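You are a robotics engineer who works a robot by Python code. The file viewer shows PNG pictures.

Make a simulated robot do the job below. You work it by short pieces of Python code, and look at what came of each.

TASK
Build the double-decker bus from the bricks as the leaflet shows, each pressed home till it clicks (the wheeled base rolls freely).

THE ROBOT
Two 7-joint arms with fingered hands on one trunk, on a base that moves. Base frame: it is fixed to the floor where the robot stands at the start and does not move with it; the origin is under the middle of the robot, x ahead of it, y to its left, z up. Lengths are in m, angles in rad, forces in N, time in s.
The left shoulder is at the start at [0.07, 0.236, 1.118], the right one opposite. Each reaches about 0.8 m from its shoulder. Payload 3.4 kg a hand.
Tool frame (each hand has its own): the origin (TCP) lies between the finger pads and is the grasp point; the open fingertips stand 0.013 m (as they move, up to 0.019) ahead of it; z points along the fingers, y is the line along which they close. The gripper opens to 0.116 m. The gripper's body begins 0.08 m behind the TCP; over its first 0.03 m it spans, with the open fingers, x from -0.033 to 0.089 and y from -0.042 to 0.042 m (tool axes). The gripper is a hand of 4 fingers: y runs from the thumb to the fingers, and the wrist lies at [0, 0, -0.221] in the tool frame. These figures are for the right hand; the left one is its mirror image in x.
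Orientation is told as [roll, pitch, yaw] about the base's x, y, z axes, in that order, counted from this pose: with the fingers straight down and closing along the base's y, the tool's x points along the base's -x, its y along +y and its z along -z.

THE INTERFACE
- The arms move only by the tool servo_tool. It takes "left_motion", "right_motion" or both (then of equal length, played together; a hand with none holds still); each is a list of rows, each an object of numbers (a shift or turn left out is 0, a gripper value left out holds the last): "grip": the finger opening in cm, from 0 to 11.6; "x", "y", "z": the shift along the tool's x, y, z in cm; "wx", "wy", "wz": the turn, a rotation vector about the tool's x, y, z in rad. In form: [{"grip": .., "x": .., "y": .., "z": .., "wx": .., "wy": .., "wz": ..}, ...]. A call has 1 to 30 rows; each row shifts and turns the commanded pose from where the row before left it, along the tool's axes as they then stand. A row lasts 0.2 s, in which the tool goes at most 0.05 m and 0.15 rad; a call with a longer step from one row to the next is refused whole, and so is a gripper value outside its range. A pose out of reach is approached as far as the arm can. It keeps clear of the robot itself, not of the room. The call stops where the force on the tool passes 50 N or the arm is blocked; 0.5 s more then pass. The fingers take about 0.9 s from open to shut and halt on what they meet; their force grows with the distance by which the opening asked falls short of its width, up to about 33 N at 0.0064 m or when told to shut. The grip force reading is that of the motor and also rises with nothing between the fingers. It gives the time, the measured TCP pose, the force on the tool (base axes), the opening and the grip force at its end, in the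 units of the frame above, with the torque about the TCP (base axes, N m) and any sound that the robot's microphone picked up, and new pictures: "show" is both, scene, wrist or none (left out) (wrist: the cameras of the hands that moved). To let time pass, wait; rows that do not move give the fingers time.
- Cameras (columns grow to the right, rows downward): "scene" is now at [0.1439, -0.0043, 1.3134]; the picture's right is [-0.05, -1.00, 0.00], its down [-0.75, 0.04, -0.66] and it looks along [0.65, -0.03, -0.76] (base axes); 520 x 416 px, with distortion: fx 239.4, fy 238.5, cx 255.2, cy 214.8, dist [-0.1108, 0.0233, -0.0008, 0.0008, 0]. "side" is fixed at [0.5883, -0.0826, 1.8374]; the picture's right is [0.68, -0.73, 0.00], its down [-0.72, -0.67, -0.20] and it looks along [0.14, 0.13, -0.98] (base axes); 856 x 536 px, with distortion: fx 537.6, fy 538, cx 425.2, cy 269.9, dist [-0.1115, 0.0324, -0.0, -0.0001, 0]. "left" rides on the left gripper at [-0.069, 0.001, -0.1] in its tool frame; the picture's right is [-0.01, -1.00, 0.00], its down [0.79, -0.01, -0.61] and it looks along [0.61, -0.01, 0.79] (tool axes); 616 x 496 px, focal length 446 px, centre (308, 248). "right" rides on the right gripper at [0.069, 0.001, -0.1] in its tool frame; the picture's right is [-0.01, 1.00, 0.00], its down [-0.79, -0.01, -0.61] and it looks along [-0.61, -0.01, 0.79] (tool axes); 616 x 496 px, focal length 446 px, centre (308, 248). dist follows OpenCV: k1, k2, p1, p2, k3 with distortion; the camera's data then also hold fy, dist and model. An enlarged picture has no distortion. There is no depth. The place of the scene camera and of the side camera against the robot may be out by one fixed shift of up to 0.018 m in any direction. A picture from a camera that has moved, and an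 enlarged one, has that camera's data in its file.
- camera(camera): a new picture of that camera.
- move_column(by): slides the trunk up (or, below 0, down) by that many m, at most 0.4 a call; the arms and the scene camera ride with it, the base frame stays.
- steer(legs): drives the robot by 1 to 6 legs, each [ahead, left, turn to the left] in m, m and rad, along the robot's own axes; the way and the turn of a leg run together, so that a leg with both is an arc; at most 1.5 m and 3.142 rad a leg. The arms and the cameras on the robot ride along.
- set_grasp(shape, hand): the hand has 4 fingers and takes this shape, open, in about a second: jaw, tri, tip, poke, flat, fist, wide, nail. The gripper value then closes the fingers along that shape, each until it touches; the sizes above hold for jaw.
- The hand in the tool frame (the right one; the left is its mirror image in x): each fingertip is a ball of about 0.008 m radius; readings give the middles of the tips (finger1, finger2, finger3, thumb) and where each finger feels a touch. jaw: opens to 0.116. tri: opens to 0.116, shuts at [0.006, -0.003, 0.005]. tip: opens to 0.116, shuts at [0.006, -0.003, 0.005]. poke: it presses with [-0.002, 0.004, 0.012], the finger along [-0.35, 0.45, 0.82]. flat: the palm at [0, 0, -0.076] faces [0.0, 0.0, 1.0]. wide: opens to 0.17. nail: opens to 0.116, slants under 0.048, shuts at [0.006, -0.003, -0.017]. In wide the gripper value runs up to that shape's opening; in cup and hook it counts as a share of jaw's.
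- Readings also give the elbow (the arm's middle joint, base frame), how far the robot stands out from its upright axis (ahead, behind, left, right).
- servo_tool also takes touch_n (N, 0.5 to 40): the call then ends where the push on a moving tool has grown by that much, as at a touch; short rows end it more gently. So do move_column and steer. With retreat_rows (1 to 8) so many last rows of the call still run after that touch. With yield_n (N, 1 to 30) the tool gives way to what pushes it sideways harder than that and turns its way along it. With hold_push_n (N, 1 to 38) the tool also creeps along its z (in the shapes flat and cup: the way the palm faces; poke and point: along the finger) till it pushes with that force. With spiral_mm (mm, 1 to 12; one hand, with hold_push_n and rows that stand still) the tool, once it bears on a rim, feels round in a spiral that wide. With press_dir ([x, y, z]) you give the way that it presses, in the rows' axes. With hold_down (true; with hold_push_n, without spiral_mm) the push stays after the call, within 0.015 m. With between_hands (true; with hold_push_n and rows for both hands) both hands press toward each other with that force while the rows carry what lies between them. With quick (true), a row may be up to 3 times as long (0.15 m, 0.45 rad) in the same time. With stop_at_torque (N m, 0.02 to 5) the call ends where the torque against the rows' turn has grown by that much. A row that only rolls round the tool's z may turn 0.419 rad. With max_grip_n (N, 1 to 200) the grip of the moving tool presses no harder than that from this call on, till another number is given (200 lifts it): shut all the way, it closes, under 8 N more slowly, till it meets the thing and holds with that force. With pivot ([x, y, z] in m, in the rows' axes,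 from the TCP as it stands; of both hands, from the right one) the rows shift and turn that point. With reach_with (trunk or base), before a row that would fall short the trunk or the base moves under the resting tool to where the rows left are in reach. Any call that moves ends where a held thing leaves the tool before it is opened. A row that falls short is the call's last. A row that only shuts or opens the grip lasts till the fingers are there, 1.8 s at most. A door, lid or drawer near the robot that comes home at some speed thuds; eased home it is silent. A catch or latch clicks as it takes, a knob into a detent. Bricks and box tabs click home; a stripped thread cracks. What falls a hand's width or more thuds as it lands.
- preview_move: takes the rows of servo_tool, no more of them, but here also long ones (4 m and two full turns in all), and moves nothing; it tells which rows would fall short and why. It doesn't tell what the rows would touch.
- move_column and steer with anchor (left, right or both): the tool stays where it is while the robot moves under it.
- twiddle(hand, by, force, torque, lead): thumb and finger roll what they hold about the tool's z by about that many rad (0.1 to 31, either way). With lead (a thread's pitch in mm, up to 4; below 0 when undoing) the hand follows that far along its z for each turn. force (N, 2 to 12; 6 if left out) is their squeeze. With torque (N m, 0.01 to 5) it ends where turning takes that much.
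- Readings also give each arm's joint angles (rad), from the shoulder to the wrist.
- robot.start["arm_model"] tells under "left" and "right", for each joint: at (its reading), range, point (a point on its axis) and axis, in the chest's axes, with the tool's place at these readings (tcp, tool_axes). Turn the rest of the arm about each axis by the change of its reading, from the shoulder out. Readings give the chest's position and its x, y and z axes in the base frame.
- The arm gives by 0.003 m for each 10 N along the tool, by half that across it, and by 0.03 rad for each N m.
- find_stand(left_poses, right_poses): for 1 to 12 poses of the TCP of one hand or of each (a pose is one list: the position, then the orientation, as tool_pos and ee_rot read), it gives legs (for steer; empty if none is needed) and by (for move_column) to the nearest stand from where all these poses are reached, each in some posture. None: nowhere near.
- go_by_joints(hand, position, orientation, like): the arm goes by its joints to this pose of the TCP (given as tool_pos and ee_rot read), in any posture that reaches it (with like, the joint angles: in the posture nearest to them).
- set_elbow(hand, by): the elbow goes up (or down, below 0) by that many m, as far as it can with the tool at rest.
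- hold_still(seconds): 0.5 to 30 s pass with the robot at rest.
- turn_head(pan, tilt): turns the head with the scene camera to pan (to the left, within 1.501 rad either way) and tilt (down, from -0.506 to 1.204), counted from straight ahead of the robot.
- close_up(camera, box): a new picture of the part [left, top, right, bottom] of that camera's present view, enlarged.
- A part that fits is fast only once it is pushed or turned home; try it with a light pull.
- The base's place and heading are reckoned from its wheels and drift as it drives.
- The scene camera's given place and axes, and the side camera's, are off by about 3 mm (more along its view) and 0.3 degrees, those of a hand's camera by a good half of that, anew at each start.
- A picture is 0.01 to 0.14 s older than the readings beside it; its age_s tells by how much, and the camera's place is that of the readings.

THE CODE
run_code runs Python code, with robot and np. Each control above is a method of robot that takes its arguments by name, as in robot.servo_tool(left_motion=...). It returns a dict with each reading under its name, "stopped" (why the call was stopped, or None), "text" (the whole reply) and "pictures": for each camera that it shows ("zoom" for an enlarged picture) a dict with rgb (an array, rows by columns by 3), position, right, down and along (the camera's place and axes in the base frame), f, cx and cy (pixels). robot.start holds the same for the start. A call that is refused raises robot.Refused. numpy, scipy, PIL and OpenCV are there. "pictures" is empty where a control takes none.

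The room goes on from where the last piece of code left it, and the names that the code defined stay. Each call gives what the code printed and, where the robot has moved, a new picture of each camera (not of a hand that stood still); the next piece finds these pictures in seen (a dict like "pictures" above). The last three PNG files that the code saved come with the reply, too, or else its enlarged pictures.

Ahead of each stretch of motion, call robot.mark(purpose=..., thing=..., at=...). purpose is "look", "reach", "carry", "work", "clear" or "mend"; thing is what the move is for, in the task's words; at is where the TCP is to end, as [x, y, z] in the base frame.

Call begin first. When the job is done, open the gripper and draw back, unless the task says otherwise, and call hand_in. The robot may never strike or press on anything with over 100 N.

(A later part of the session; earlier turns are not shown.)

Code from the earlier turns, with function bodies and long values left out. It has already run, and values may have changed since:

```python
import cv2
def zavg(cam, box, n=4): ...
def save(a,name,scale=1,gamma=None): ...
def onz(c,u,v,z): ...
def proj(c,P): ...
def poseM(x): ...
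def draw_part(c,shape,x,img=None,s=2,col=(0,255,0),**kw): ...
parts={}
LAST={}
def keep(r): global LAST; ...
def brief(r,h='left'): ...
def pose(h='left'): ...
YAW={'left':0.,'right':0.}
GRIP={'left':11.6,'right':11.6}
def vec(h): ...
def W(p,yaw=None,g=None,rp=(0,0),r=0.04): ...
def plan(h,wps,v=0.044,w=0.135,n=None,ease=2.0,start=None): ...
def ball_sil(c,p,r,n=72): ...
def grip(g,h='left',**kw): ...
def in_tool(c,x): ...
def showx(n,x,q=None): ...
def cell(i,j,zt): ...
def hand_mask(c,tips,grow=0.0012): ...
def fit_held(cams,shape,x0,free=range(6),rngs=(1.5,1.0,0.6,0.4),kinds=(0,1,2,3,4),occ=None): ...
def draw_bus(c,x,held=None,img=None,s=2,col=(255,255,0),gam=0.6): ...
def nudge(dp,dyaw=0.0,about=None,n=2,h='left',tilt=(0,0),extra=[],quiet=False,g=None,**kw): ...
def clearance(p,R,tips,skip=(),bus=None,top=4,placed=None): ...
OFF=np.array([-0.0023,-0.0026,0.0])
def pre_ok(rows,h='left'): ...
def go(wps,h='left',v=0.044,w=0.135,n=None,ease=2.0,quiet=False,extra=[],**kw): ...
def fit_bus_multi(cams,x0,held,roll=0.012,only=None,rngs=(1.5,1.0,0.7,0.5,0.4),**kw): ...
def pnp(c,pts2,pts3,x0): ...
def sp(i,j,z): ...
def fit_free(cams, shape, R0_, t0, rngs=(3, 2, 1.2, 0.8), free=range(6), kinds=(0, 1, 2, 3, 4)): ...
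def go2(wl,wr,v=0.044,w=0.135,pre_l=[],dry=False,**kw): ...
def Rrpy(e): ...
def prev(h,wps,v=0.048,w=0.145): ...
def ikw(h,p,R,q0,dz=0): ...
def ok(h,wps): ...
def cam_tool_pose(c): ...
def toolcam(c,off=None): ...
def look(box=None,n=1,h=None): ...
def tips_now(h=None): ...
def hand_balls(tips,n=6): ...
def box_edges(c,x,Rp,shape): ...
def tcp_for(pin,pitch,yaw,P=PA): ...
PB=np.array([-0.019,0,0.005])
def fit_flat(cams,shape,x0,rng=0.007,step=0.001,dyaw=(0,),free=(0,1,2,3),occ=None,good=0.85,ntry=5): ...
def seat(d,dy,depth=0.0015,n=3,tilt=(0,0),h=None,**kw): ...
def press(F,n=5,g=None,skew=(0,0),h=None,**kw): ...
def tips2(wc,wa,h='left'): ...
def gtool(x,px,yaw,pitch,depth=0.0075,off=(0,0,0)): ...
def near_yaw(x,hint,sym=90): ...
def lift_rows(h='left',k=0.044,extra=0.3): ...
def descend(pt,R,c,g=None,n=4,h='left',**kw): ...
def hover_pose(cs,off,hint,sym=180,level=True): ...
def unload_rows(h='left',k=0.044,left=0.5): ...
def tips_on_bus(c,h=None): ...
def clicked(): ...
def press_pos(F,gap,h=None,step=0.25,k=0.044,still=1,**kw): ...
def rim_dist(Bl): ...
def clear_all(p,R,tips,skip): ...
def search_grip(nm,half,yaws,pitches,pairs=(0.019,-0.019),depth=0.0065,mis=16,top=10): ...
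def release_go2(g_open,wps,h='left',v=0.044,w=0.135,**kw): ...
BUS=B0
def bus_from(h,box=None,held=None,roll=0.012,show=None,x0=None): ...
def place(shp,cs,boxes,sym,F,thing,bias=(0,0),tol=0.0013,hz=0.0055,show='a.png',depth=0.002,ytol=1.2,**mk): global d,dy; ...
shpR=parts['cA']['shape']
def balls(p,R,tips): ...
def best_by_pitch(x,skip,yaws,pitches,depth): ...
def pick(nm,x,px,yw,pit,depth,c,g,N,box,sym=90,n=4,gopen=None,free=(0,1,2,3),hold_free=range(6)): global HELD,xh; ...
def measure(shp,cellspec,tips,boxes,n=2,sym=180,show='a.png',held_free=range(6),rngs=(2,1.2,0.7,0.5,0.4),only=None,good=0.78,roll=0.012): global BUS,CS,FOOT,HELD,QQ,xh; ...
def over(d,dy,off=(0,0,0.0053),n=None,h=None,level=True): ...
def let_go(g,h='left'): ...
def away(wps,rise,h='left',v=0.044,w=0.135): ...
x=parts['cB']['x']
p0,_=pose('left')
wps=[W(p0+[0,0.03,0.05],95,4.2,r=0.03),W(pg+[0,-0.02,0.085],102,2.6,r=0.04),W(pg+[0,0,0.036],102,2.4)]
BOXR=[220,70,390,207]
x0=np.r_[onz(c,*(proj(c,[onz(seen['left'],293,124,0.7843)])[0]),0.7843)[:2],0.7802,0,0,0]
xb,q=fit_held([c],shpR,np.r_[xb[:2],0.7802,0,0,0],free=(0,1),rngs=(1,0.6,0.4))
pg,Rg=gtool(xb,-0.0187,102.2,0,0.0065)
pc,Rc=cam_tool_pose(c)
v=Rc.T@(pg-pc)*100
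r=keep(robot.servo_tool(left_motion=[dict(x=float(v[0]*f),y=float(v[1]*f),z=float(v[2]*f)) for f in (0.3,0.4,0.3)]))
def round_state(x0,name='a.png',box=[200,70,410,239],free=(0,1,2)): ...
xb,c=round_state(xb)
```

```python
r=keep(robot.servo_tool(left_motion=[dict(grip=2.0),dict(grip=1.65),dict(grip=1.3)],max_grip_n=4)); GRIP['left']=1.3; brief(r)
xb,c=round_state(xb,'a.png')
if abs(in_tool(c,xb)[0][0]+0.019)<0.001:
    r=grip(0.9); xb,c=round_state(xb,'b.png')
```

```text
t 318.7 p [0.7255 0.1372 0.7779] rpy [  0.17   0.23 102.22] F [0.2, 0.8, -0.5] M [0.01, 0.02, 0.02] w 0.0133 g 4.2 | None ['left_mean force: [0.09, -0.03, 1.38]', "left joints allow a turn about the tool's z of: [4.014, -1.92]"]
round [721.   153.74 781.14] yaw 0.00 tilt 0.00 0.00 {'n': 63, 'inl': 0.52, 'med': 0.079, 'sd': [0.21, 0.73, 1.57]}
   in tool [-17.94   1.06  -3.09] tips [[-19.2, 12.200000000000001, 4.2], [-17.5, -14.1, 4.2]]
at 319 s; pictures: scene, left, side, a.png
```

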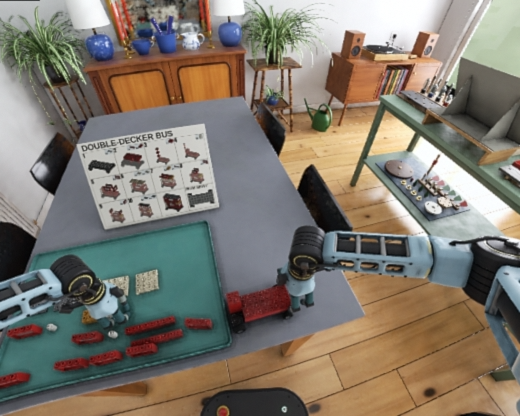

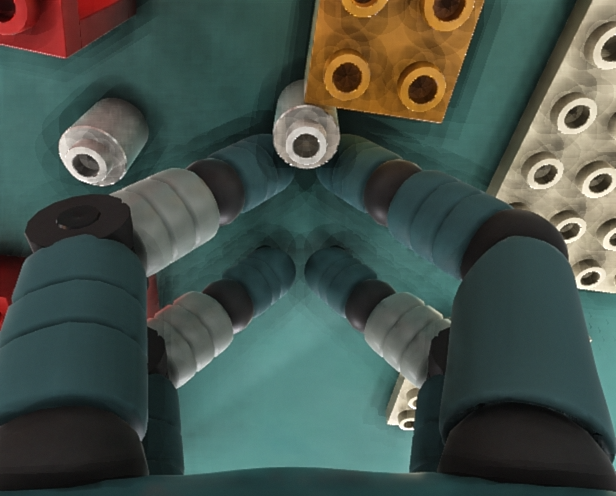

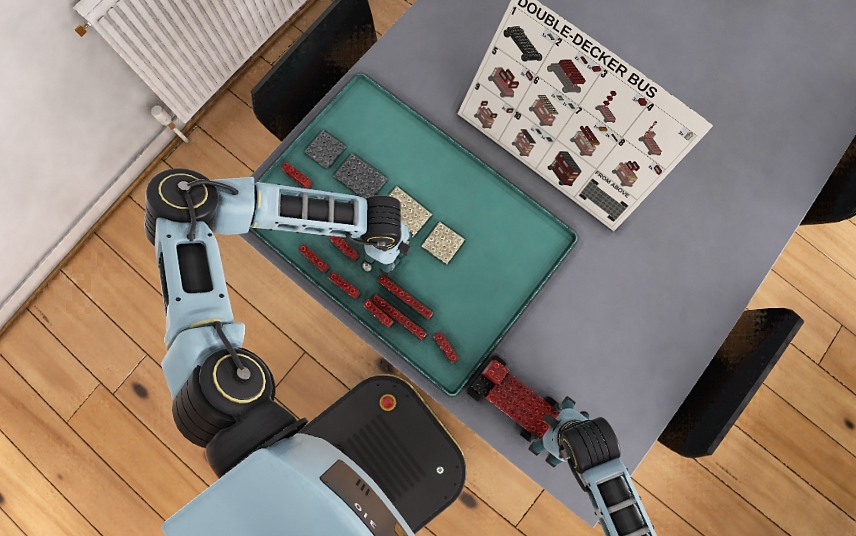

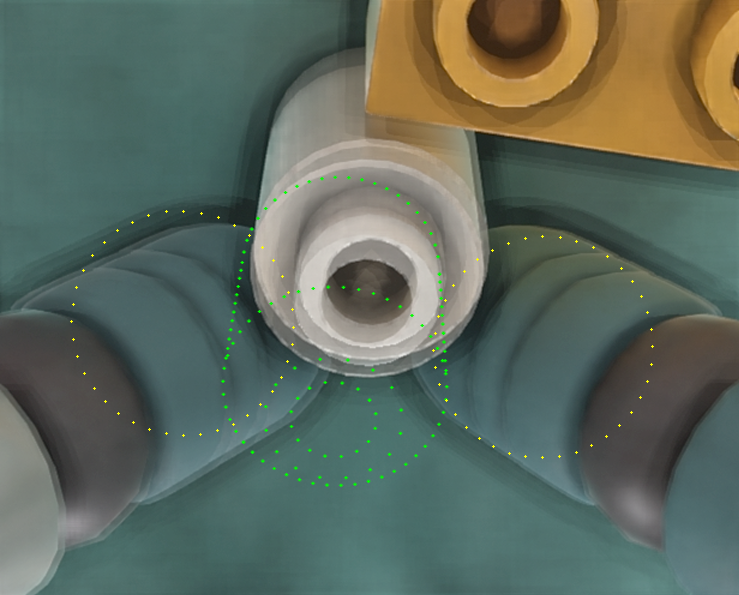

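```python
print(LAST['text'].split('right_tool_pos')[1][:420])
x0=BUS.copy(); x0[1]+=0.012
xr,cr=bus_from('right',None,x0=x0,roll=0.014,show='a.png')
c=look([200,30,400,191],1); save(c,'b.png')
z=zavg('scene',[205,275,325,371],2); save(z,'c.png',1.4,0.7)
```

```text
: [0.6845, -0.3323, 0.8083]
right_ee_rot: [-0.003, -0.006, 1.651]
right_ft_force: [0.7, 0.2, 2.1]
right_mean force: [0.23, -0.2, 4.97]
right_moment: [0.02, 0.11, 0.01]
right_gripper_width: 0.0441
right_grasp_force: 0.1
right_shape: jaw
right_fingertips: [[0.0187, 0.0277, 0.0042], [-0.019, 0.0348, 0.0055], [-0.0191, -0.0347, 0.005], [0.0194, -0.0273, 0.0031]]
right_touch: [-, [-0.0193, 0.0331, 0.0061], [-0.0185, -0.03
bus right [ 676.46 -236.93  789.48] yaw -85.21 tilt 0.00 0.00 {'n': 1127, 'inl': 0.69, 'med': 0.134, 'sd': [0.04, 0.12, 0.09, 0.05]}
   tips [[11.63, -0.27, 15.76], [9.28, -0.71, 14.61], [9.28, 3.64, 15.32], [11.69, 3.17, 17.03]]
at 324 s; pictures: a.png, b.png, c.png
```

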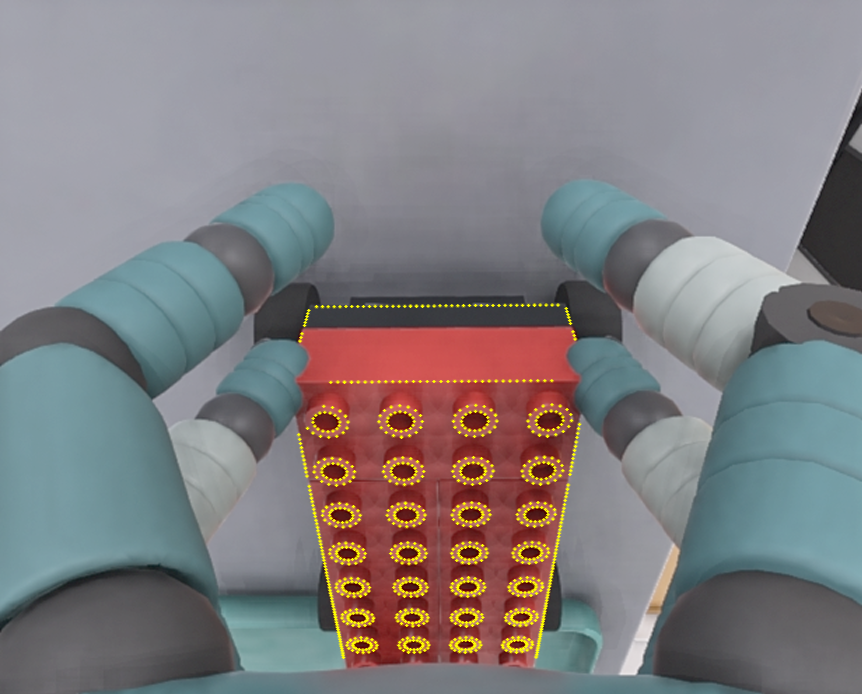

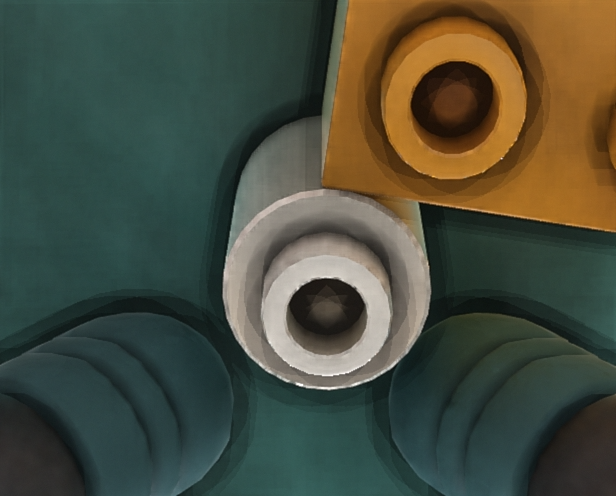

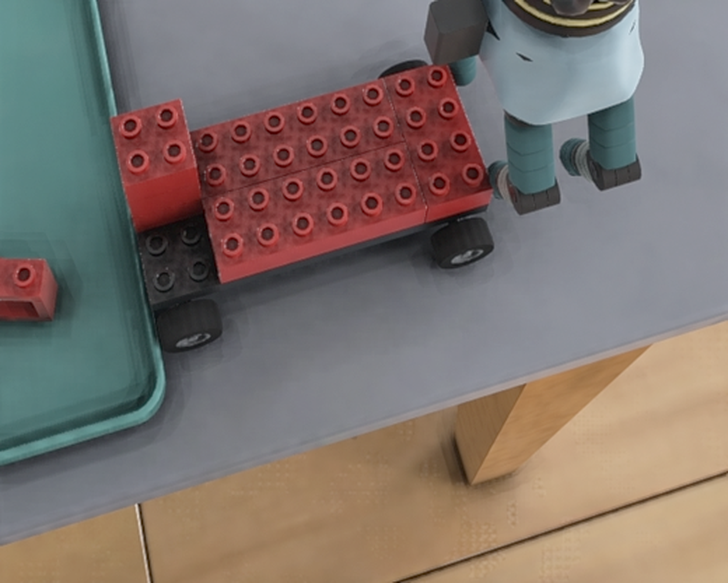

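```python
BUS=xr.copy(); BUS[2]=0.7895
keep(robot.hold_still(seconds=0.5))
Rr_=Rrpy([0,-35,94.8]); tipw=cell(8.3,1.5,0.0192+0.0041+0.0105+0.006)[:3]; ptR=tipw-Rr_@PB; print(ptR)
robot.mark(purpose='mend',thing='hold the bus from above instead of by its sides',at=list(map(float,ptR)))
r=let_go(7.2,'right'); p0,_=pose('right')
r=go([W(p0+[0,0,0.024],94.8,7.2,rp=(0,-4),r=0.008),W(ptR+[0,0,0.004],94.8,2.2,rp=(0,-31),r=0.004),W(ptR,94.8,1.6,rp=(0,-35))],h='right',v=0.014,w=0.12)
xr,cr=bus_from('right',[120,170,500,476],show='a.png')
```

```text
[ 0.68307942 -0.31588918  0.82249781]
t 327.0 p [ 0.683  -0.3313  0.8077] rpy [-0.23 -0.29 94.6 ] F [0.5, 0.3, -0.4] M [0.0, -0.01, 0.01] w 0.0711 g 0.1 | stopped in row 1 (left hand): the held thing left the tool; the commanded pose is now the measured one ['left_mean force: [0.19, -0.55, 3.42]', "right joints allow a turn about the tool's z of: [2.094, -4.014]", 'stopped in row 1 (left hand): the held thing left the tool; the commanded pose is now the measured one']
   rows 1 tips [[0.0184, 0.0422, 0.0046], [-0.0192, 0.0437, 0.0056], [-0.0185, -0.0435, 0.0046], [0.019, -0.0434, 0.0043]] touch None
t 329.2 p [ 0.6838 -0.3182  0.8229] rpy [ 6.000e-02 -3.484e+01  9.494e+01] F [0.4, 0.6, -0.4] M [-0.02, 0.0, 0.01] w 0.0198 g 1.7 | None ["right joints allow a turn about the tool's z of: [2.618, -3.316]"]
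   err mm [ 0.72 -2.31  0.4 ] rows 8
bus right [ 675.06 -241.44  791.13] yaw -86.18 tilt 0.00 0.00 {'n': 752, 'inl': 0.64, 'med': 0.122, 'sd': [0.05, 0.24, 0.08, 0.06]}
   tips [[10.17, 0.85, 20.05], [8.22, 0.77, 40.71], [8.16, 2.67, 40.5], [10.12, 2.77, 18.72]]
at 329 s; pictures: scene, right, side, a.png
```

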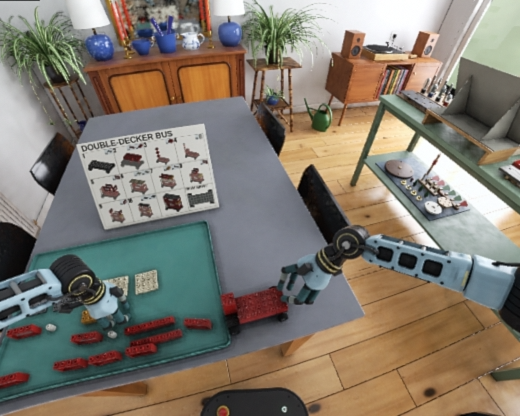

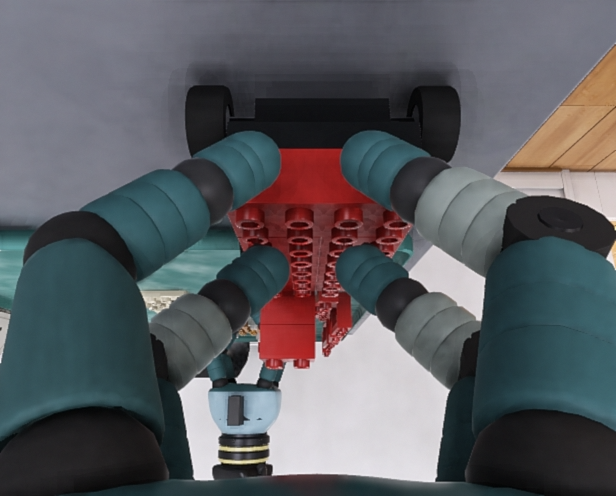

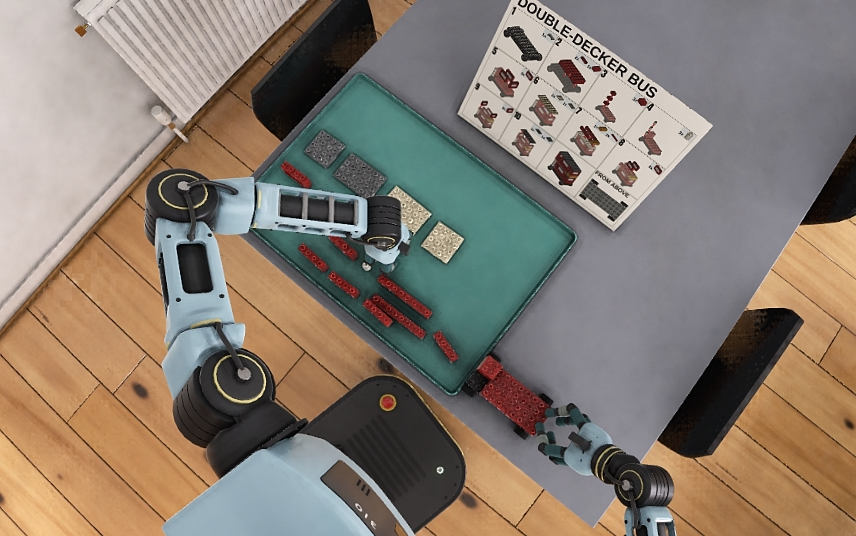

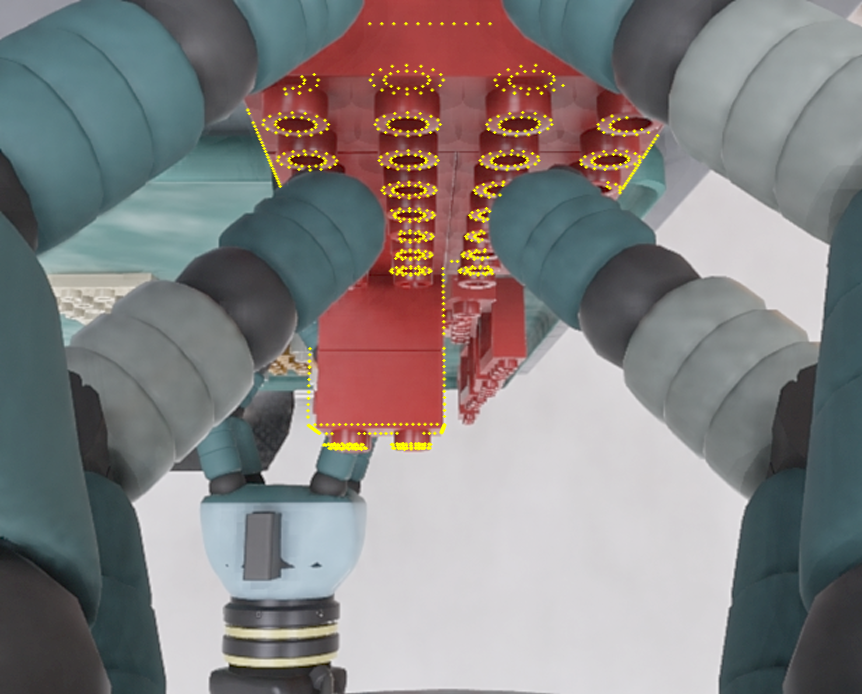

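```python
def bus_scene(x0=None,box=[200,265,320,361],roll=0.02,show='b.png'):
    z=zavg('scene',box,3); z['position']=np.array(z['position'])+[0.0074,-0.0056,-0.0005]; x0=(BUS if x0 is None else x0).copy(); x0[2]=0.7885
    x,q=fit_bus_multi([z],x0,None,roll=roll,free=(0,1,3),rngs=(2,1.3,0.9,0.7)); showx('bus scene',x,q)
    if show: save(draw_bus(z,x,s=1.5),show)
    return x
x0=BUS.copy(); x0[1]=-0.228; x0[3]=np.radians(-86)
xsn=bus_scene(x0)
xsn[2]=0.791; xr,cr=bus_from('right',[120,60,500,366],x0=xsn,roll=0.005,show='a.png')
```

```text
bus scene [ 673.73 -230.52  788.5 ] yaw -85.89 tilt 0.00 0.00 {'n': 1745, 'inl': 0.52, 'med': 0.18, 'sd': [0.02, 0.02, 0.02]}
bus right [ 673.81 -225.57  791.16] yaw -86.00 tilt 0.00 0.00 {'n': 727, 'inl': 0.77, 'med': 0.104, 'sd': [0.05, 0.25, 0.09, 0.05]}
   tips [[11.16, 0.84, 20.02], [9.21, 0.77, 40.69], [9.16, 2.67, 40.48], [11.12, 2.76, 18.7]]
at 329 s; pictures: b.png, a.png
```

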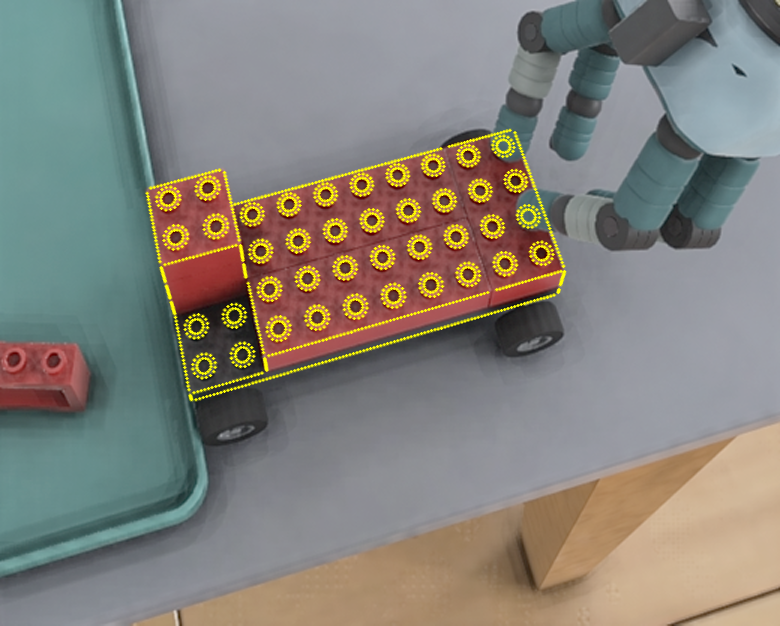

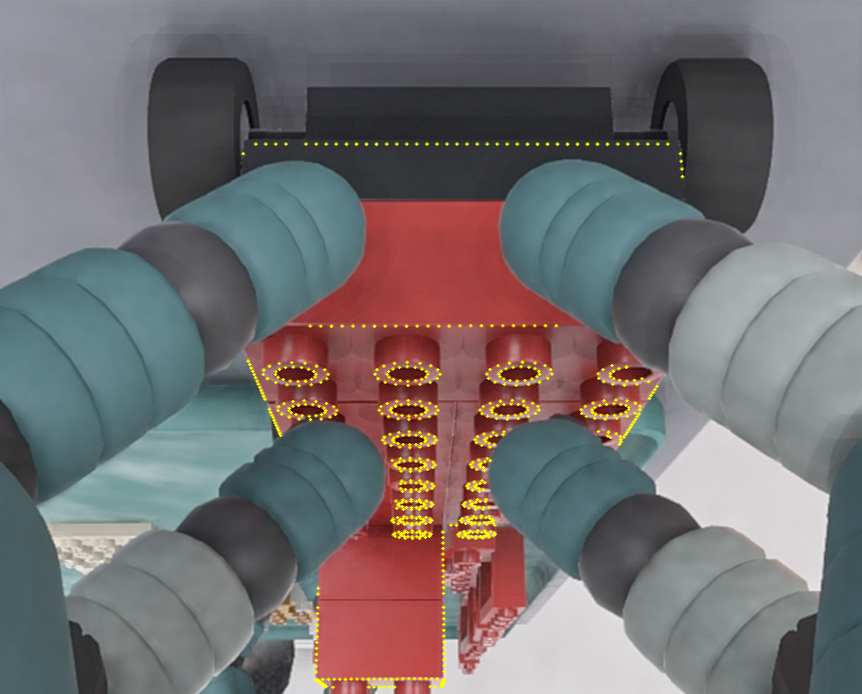

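```python
BUS=xr.copy(); Rb,_=poseM(BUS)
robot.mark(purpose='mend',thing='roll the bus back from the tray and hold it down',at=list(map(float,pose('right')[0]+Rb@[0.018,-0.0035,-0.008])))
p,R=pose('right')
def wrow(R,v): return dict(zip('xyz',map(float,R.T@np.array(v)*100)))
rows=[wrow(R,Rb@[-0.0071,-0.0018,-0.0005])]*2+[wrow(R,[0,0,-0.003])]*2+[wrow(R,[0,0,-0.0012])]*2
r=keep(robot.servo_tool(right_motion=rows)); brief(r,'right'); print(r.get('right_touch'))
xr,cr=bus_from('right',[120,60,500,366],roll=0.005,show='a.png')
```

```text
t 330.8 p [ 0.6794 -0.3037  0.8134] rpy [ -0.11 -34.89  94.94] F [0.1, -0.8, 1.3] M [-0.01, -0.02, 0.02] w 0.0163 g 0.0 | None ["right joints allow a turn about the tool's z of: [2.618, -3.316]"]
None
bus right [ 674.37 -225.42  789.08] yaw -85.98 tilt 0.00 0.00 {'n': 632, 'inl': 0.8, 'med': 0.103, 'sd': [0.06, 0.21, 0.07, 0.06]}
   tips [[10.27, 0.52, 8.91], [8.32, 0.53, 31.4], [8.28, 2.43, 31.58], [10.22, 2.51, 9.58]]
at 331 s; pictures: scene, right, side, a.png
```

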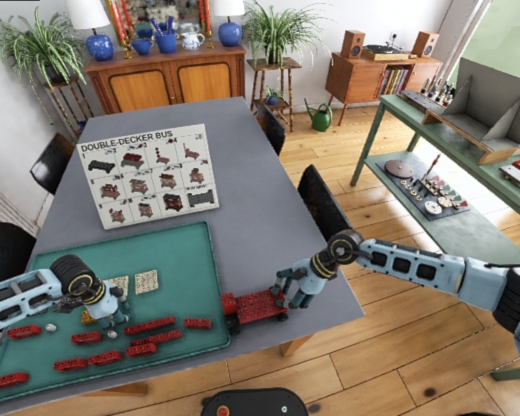

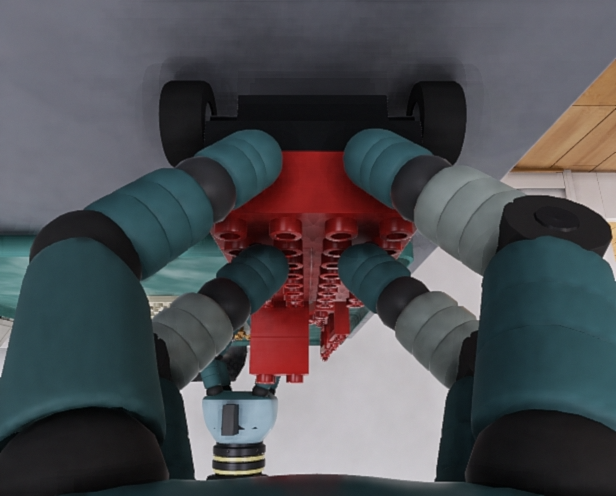

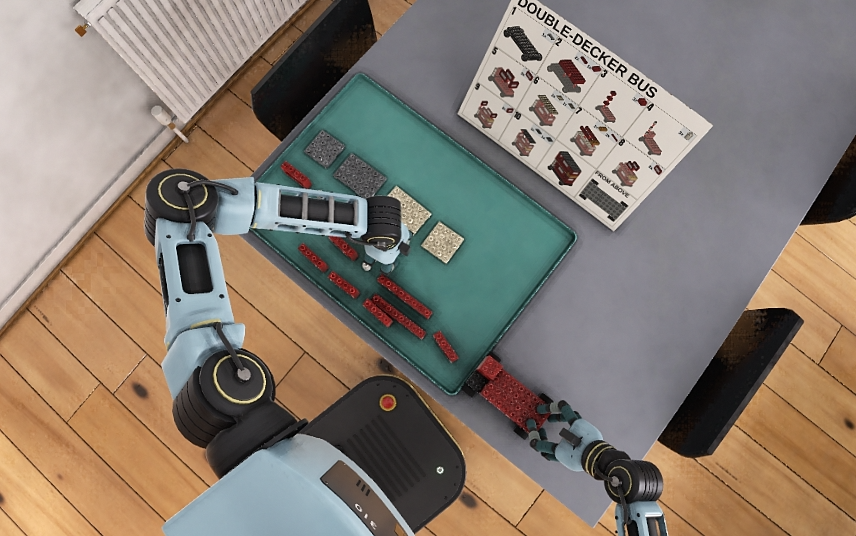

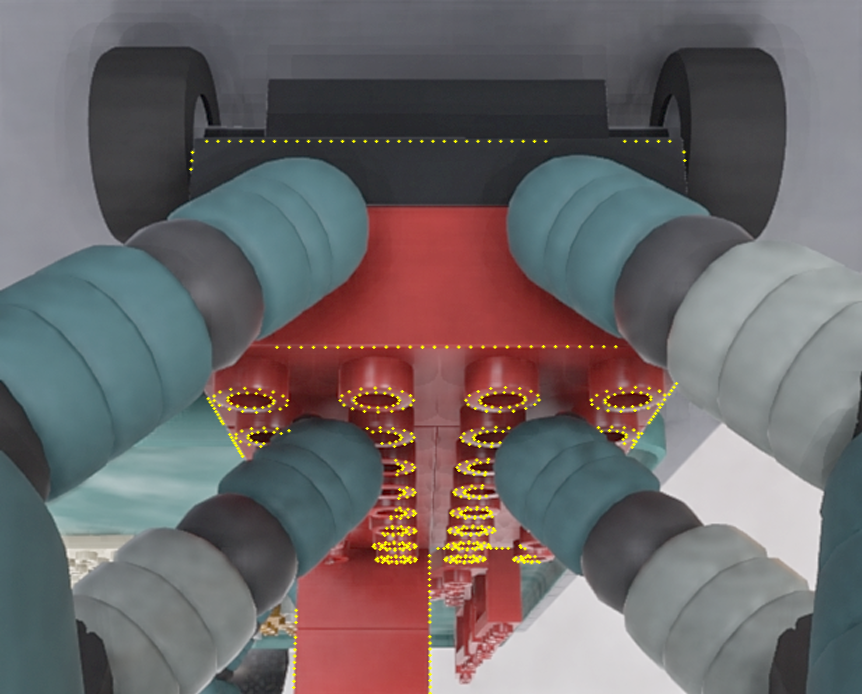

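```python
p,R=pose('right')
rows=[wrow(R,[0,0,-0.0012])]*2+[dict(z=0.0)]+[wrow(R,Rb@[0.033*f,0,0]) for f in (0.08,0.17,0.25,0.25,0.17,0.08)]
r=keep(robot.servo_tool(right_motion=rows)); brief(r,'right'); print(r.get('right_touch'))
x0=xr.copy(); x0[:3]+=Rb@[0.033,0,0]
xr,cr=bus_from('right',[120,60,500,366],x0=x0,roll=0.005); BUS=xr.copy(); BUS[2]=0.7885; BUS[1]-=0.003
```

```text
t 332.9 p [ 0.6817 -0.335   0.8126] rpy [-6.000e-02 -3.529e+01  9.500e+01] F [0.5, -1.1, 11.3] M [0.34, 0.04, 0.03] w 0.0169 g 0.0 | None ["right joints allow a turn about the tool's z of: [2.618, -3.316]"]
[None, [-0.0136, 0.0167, 0.0126], [-0.0135, -0.0174, 0.0136], None]
bus right [ 676.23 -264.49  789.15] yaw -85.88 tilt 0.00 0.00 {'n': 583, 'inl': 0.63, 'med': 0.106, 'sd': [0.08, 0.16, 0.07, 0.09]}
   tips [[9.81, 0.5, 8.73], [7.88, 0.51, 31.45], [7.82, 2.46, 31.88], [9.77, 2.49, 9.46]]
at 333 s; pictures: scene, right, side, 770_zoom.png, 771_zoom.png
```

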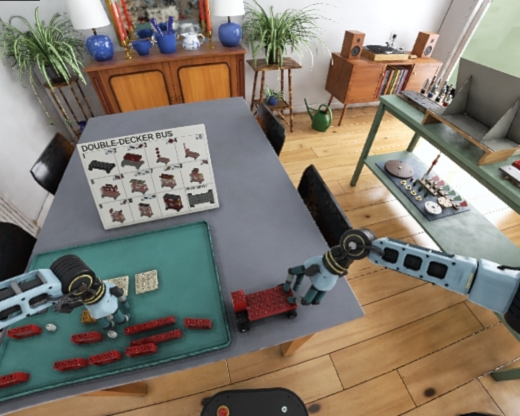

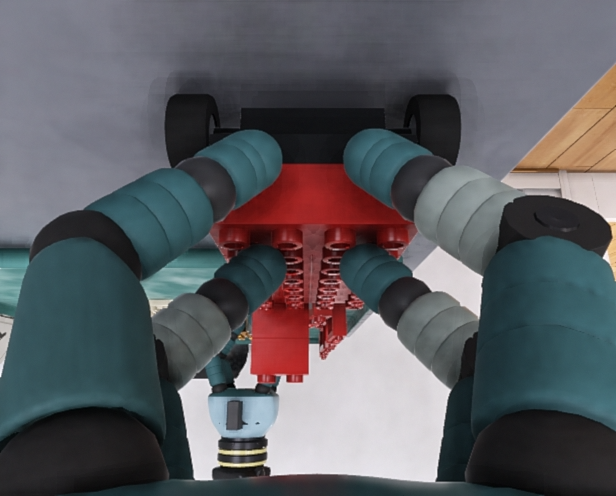

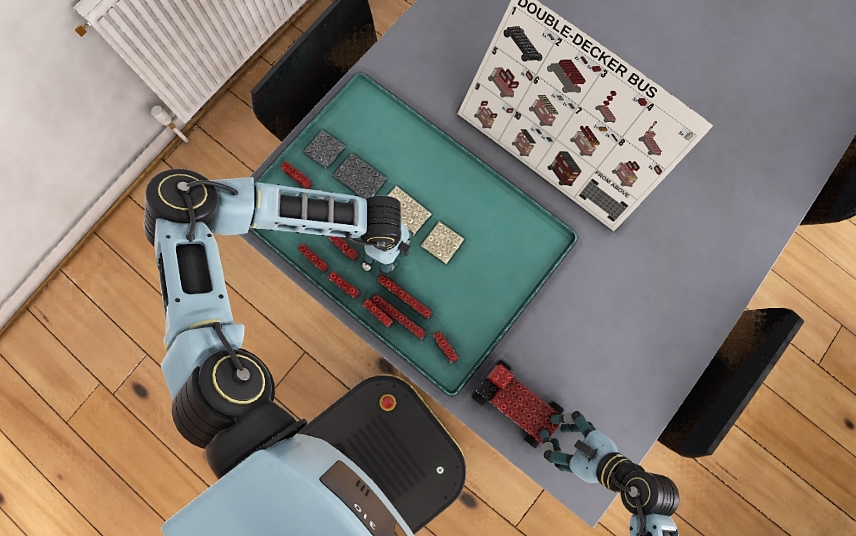

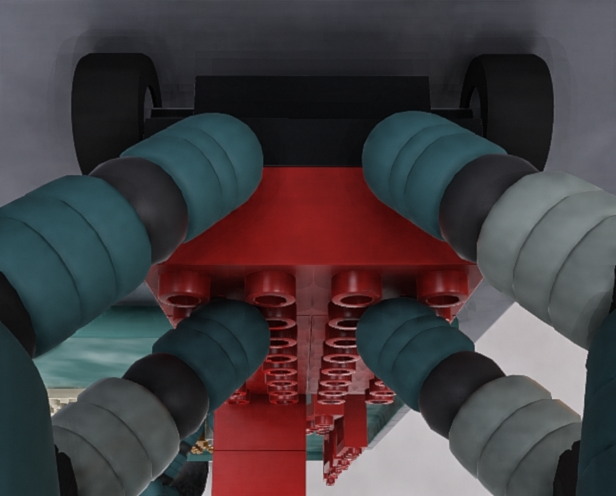

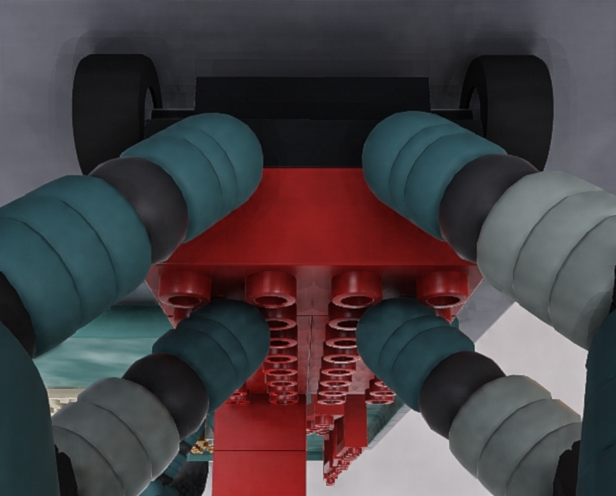

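```python
x0=xr.copy(); x0[1]=-0.2545; xr,cr=bus_from('right',[120,60,500,366],x0=x0,roll=0.003)
xsn=bus_scene(xr,roll=0.008,show=None); BUS=xsn.copy()
robot.mark(purpose='mend',thing='change to the nail pinch for the white round brick',at=list(map(float,pose('left')[0]+[0,0,0.06])))
r=grip(2.3)
r=nudge([-0.002,0.008,0.06],n=4)
r=keep(robot.set_grasp(shape='nail',hand='left')); brief(r); print(tips_now())
r=grip(2.4); c=look(None,1); save(c,'a.png',1.4)
z=zavg('scene',[60,270,150,342],3); save(z,'b.png',1.4,0.7)
```

```text
bus right [ 675.15 -251.4   789.86] yaw -85.81 tilt 0.00 0.00 {'n': 551, 'inl': 0.52, 'med': 0.162, 'sd': [0.06, 0.18, 0.06, 0.06]}
   tips [[10.63, 0.51, 8.03], [8.7, 0.52, 30.76], [8.65, 2.47, 31.19], [10.59, 2.5, 8.77]]
bus scene [ 675.53 -255.09  788.5 ] yaw -85.91 tilt 0.00 0.00 {'n': 1749, 'inl': 0.47, 'med': 0.199, 'sd': [0.02, 0.02, 0.02]}
t 334.6 p [0.7247 0.1359 0.7797] rpy [6.0000e-02 2.3000e-01 1.0222e+02] F [1.2, -0.8, 0.6] M [0.05, -0.03, 0.02] w 0.0238 g 0.1 | None ['left_mean force: [-0.01, 0.18, 0.94]', "left joints allow a turn about the tool's z of: [4.014, -1.92]"]
   tips [[-0.0186, 0.0189, 0.0035], [0.0196, 0.0194, 0.0048], [0.0186, -0.0184, 0.0039], [-0.0179, -0.0197, 0.0052]]
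t 335.8 p [0.7225 0.1446 0.8393] rpy [6.0000e-02 2.3000e-01 1.0222e+02] F [-0.5, 0.2, 0.4] M [0.0, 0.01, 0.02] w 0.0239 g 0.0 | None ["left joints allow a turn about the tool's z of: [4.014, -1.92]"]
t 336.7 p [0.7227 0.1446 0.839 ] rpy [  0.17   0.23 102.22] F [-0.1, -0.4, -1.0] M [-0.02, 0.0, 0.0] w 0.1153 g 0.1 | None []
[[-0.0188, 0.0652, 0.0045], [0.0192, 0.0634, 0.0043], [0.0188, -0.0646, 0.005], [-0.0183, -0.0652, 0.0052]]
t 338.9 p [0.7225 0.1447 0.8391] rpy [  0.17   0.23 102.22] F [-0.6, 0.4, 0.3] M [0.02, 0.02, -0.01] w 0.0239 g 0.0 | None ['left_mean force: [0.04, 0.12, -0.11]', "left joints allow a turn about the tool's z of: [4.014, -1.92]"]
   tips [[-0.0188, 0.0205, -0.0177], [0.0186, 0.0194, -0.0179], [0.0193, -0.0201, -0.0178], [-0.019, -0.0192, -0.0168]]
at 339 s; pictures: scene, left, side, a.png, b.png
```

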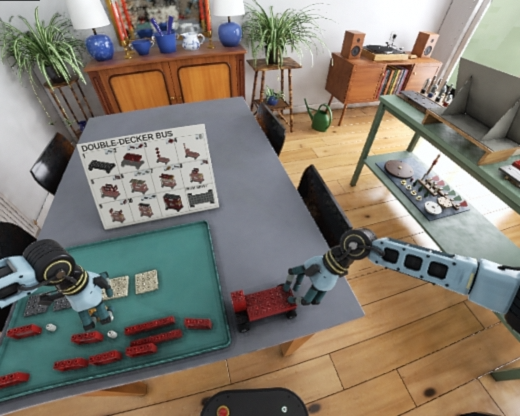

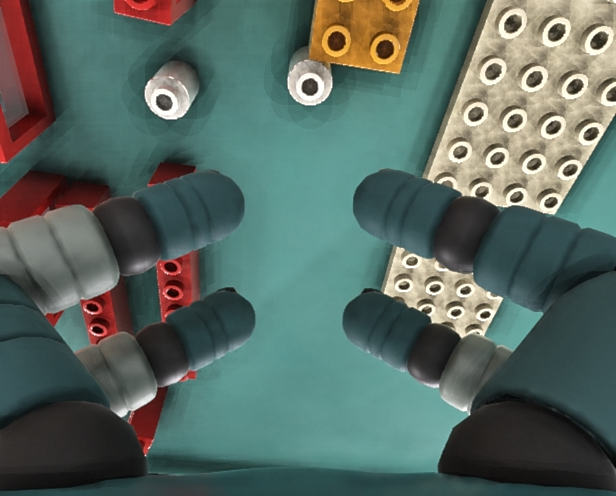

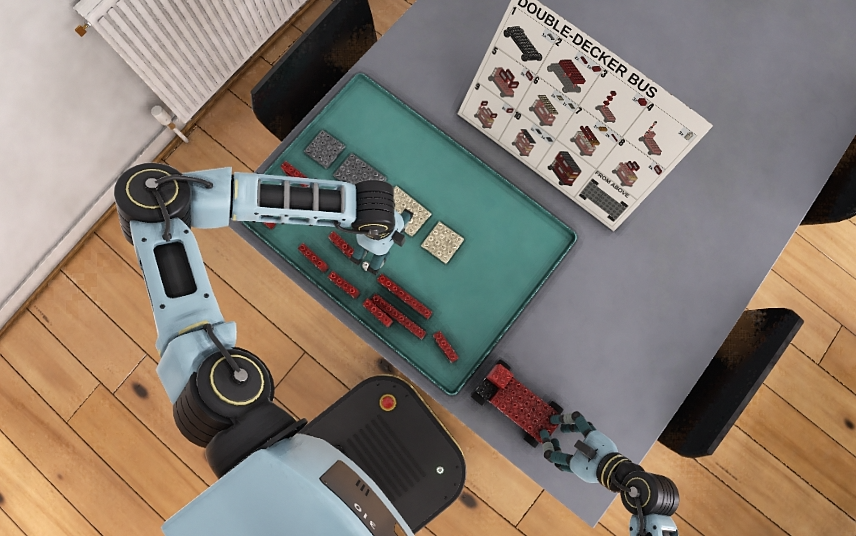

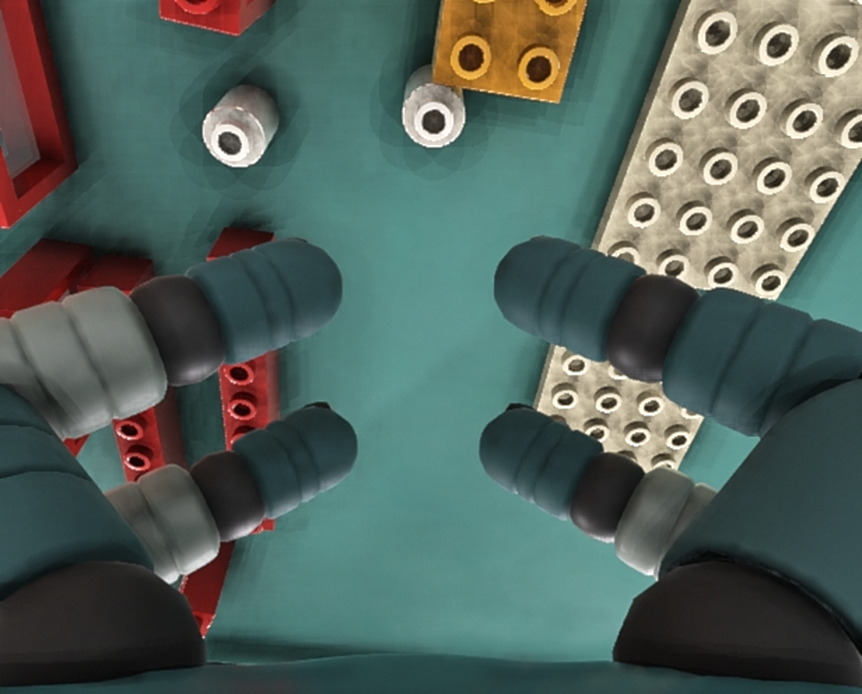

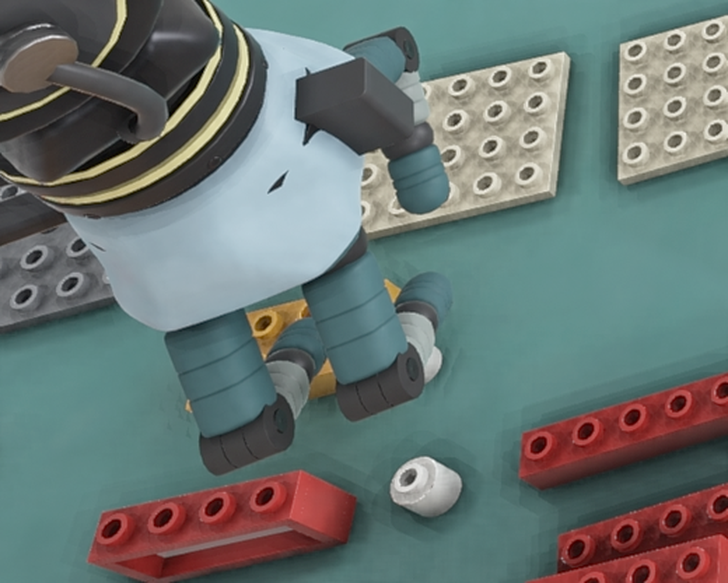

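```python
cr=look(None,1,h='right'); p,R=pose('left'); uv=proj(cr,[p+R@[0.019,0,-0.012]])[0]; print(uv)
u,v=uv; zr=look([u-52,v-42,u+52,v+42],4,h='right'); save(np.ascontiguousarray(zr['rgb'][::-1,::-1]),'a.png',1.3,0.6)
zl=look([190,260,300,349],4); save(zl,'b.png',1.2,0.55)
zl2=look([170,150,280,239],4); save(zl2,'c.png',1.2,0.55)
```

```text
[243.34435214 385.25128462]
at 339 s; pictures: a.png, b.png, c.png
```

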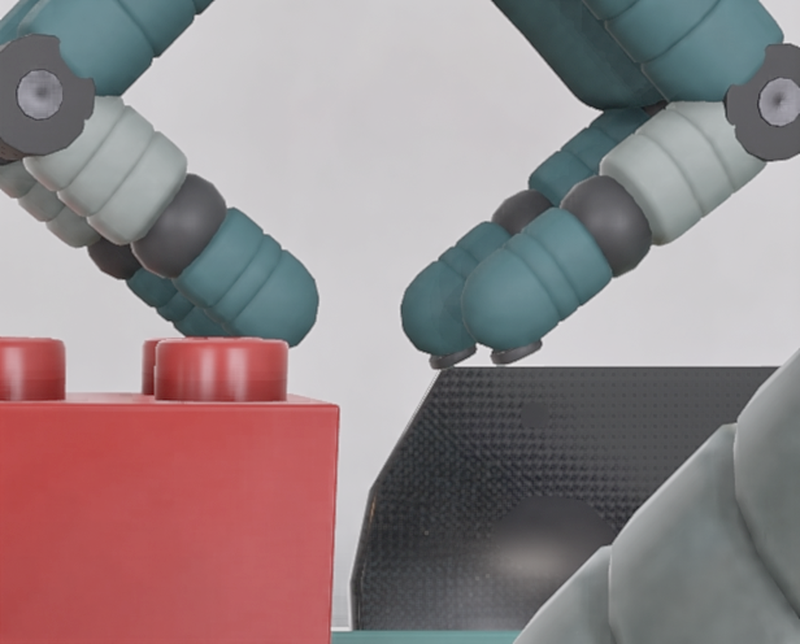

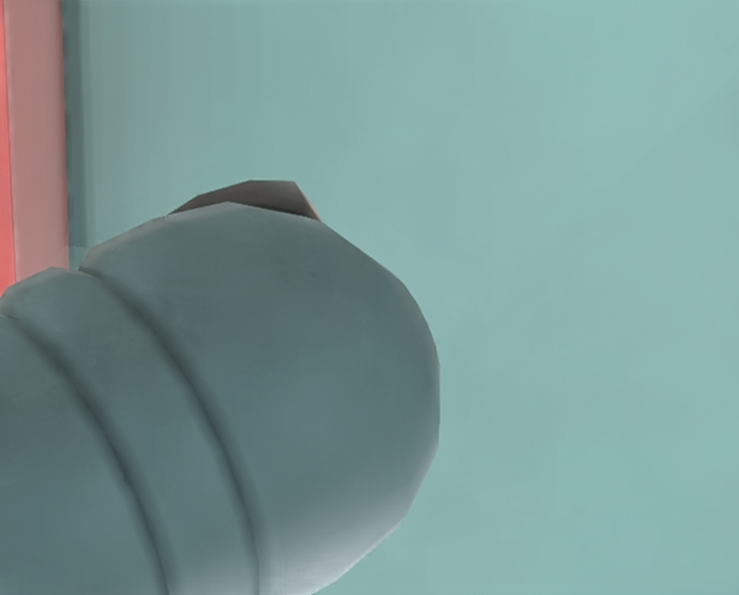

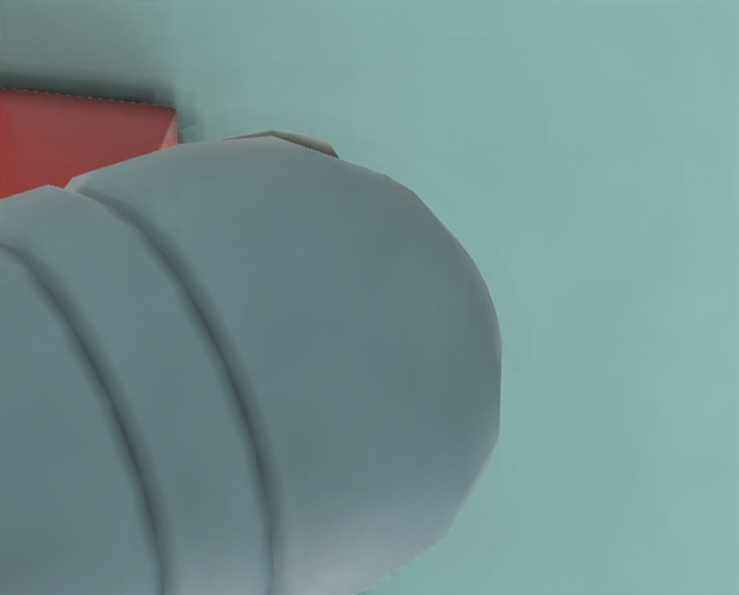

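```python
def tipsN(w): return [[-0.019,w,-0.0174],[0.019,w,-0.0174],[0.019,-w,-0.0174],[-0.019,-w,-0.0174]]
def ntool(x,yaw,pitch=0,px=-0.019,h=0.0076):
    R=Rrpy([0,pitch,yaw]); return np.array(x[:3])+[0,0,h]-R@np.array([px,0,-0.0174]),R
c=look([130,0,450,258],2); c['mask']=hand_mask(c,tips_now())
x0=np.r_[onz(seen['left'],310,87,0.7843)[:2],0.7802,0,0,0]
xb,q=fit_flat([c],shpR,x0,rng=0.004,free=(0,1),occ=[(parts['y24']['shape'],parts['y24']['x'])]); showx('cB',xb,q); parts['cB']['x']=xb
for nm in ('y24','cC'):
    x_,q=fit_flat([c],parts[nm]['shape'],parts[nm]['x'],rng=0.003,free=(0,1)); showx(nm,x_,q); parts[nm]['x']=x_
for yw in (80,84,88,92,96):
    pg,Rg=ntool(xb,yw); print(yw,clearance(pg,Rg,tipsN(0.018),skip=('cB',),top=3))
```

```text
cB [721.5  167.03 780.2 ] yaw 0.00 tilt 0.00 0.00 {'n': 113, 'inl': 0.96, 'med': 0.052, 'sd': [0.05, 0.07]}
y24 [732.96 207.35 780.2 ] yaw -86.29 tilt 0.00 0.00 {'n': 180, 'inl': 0.91, 'med': 0.082, 'sd': [0.06, 0.04]}
cC [673.66 150.94 780.2 ] yaw 0.00 tilt 0.00 0.00 {'n': 142, 'inl': 0.86, 'med': 0.06, 'sd': [0.05, 0.06]}
80 [(-3.7, 'wC', 0), (6.0, 'y24', 3), (9.1, 'cC', 1)]
84 [(-2.5, 'wC', 0), (5.0, 'y24', 3), (11.6, 'cC', 1)]
88 [(-0.3, 'wC', 0), (4.0, 'y24', 3), (12.6, 'cC', 0)]
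92 [(2.4, 'wC', 0), (3.1, 'y24', 3), (11.1, 'cC', 0)]
96 [(2.2, 'y24', 3), (5.3, 'wC', 0), (9.8, 'cC', 0)]
at 339 s; pictures: 800_zoom.png, 801_zoom.png
```

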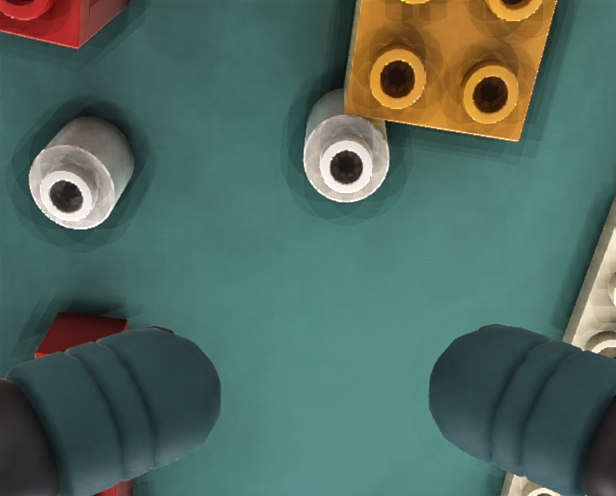

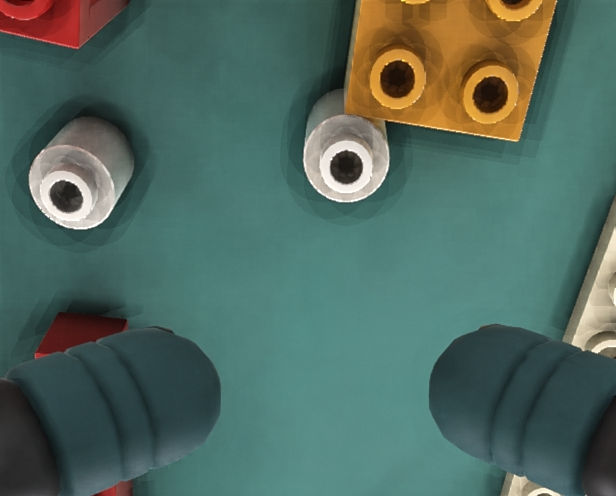

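```python
pg,Rg=ntool(xb,94,h=0.0086)
robot.mark(purpose='reach',thing='first white round brick',at=list(map(float,pg)))
r=descend(pg,Rg,c,g=1.4,n=7); print(tips_now())
BOXN=[190,80,420,265]
xb,c=round_state(xb,'a.png',BOXN)
cr=look(None,1,h='right'); u,v=proj(cr,[xb[:3]+[0,0,0.005]])[0]; zr=look([u-52,v-42,u+52,v+42],3,h='right'); save(np.ascontiguousarray(zr['rgb'][::-1,::-1]),'b.png',1.3,0.6)
```

```text
move [ -0.9   4.  -65.5] [ 0.19 -0.01 -8.16]
t 340.8 p [0.7235 0.1483 0.7738] rpy [ 6.000e-02 -1.100e-01  9.425e+01] F [0.7, -0.4, 0.4] M [0.0, -0.04, 0.0] w 0.014 g 0.1 | None ["left joints allow a turn about the tool's z of: [3.84, -2.094]"]
[[-0.0185, 0.0149, -0.0171], [0.019, 0.0158, -0.0167], [0.0194, -0.0149, -0.0168], [-0.0193, -0.0144, -0.0171]]
round [720.69 165.87 780.93] yaw 0.00 tilt 0.00 0.00 {'n': 133, 'inl': 0.91, 'med': 0.05, 'sd': [0.05, 0.29, 0.51]}
   in tool [-18.03   1.15  -6.31] tips [[-18.5, 14.9, -17.1], [-19.3, -14.4, -17.1]]
at 341 s; pictures: scene, left, side, a.png, b.png
```

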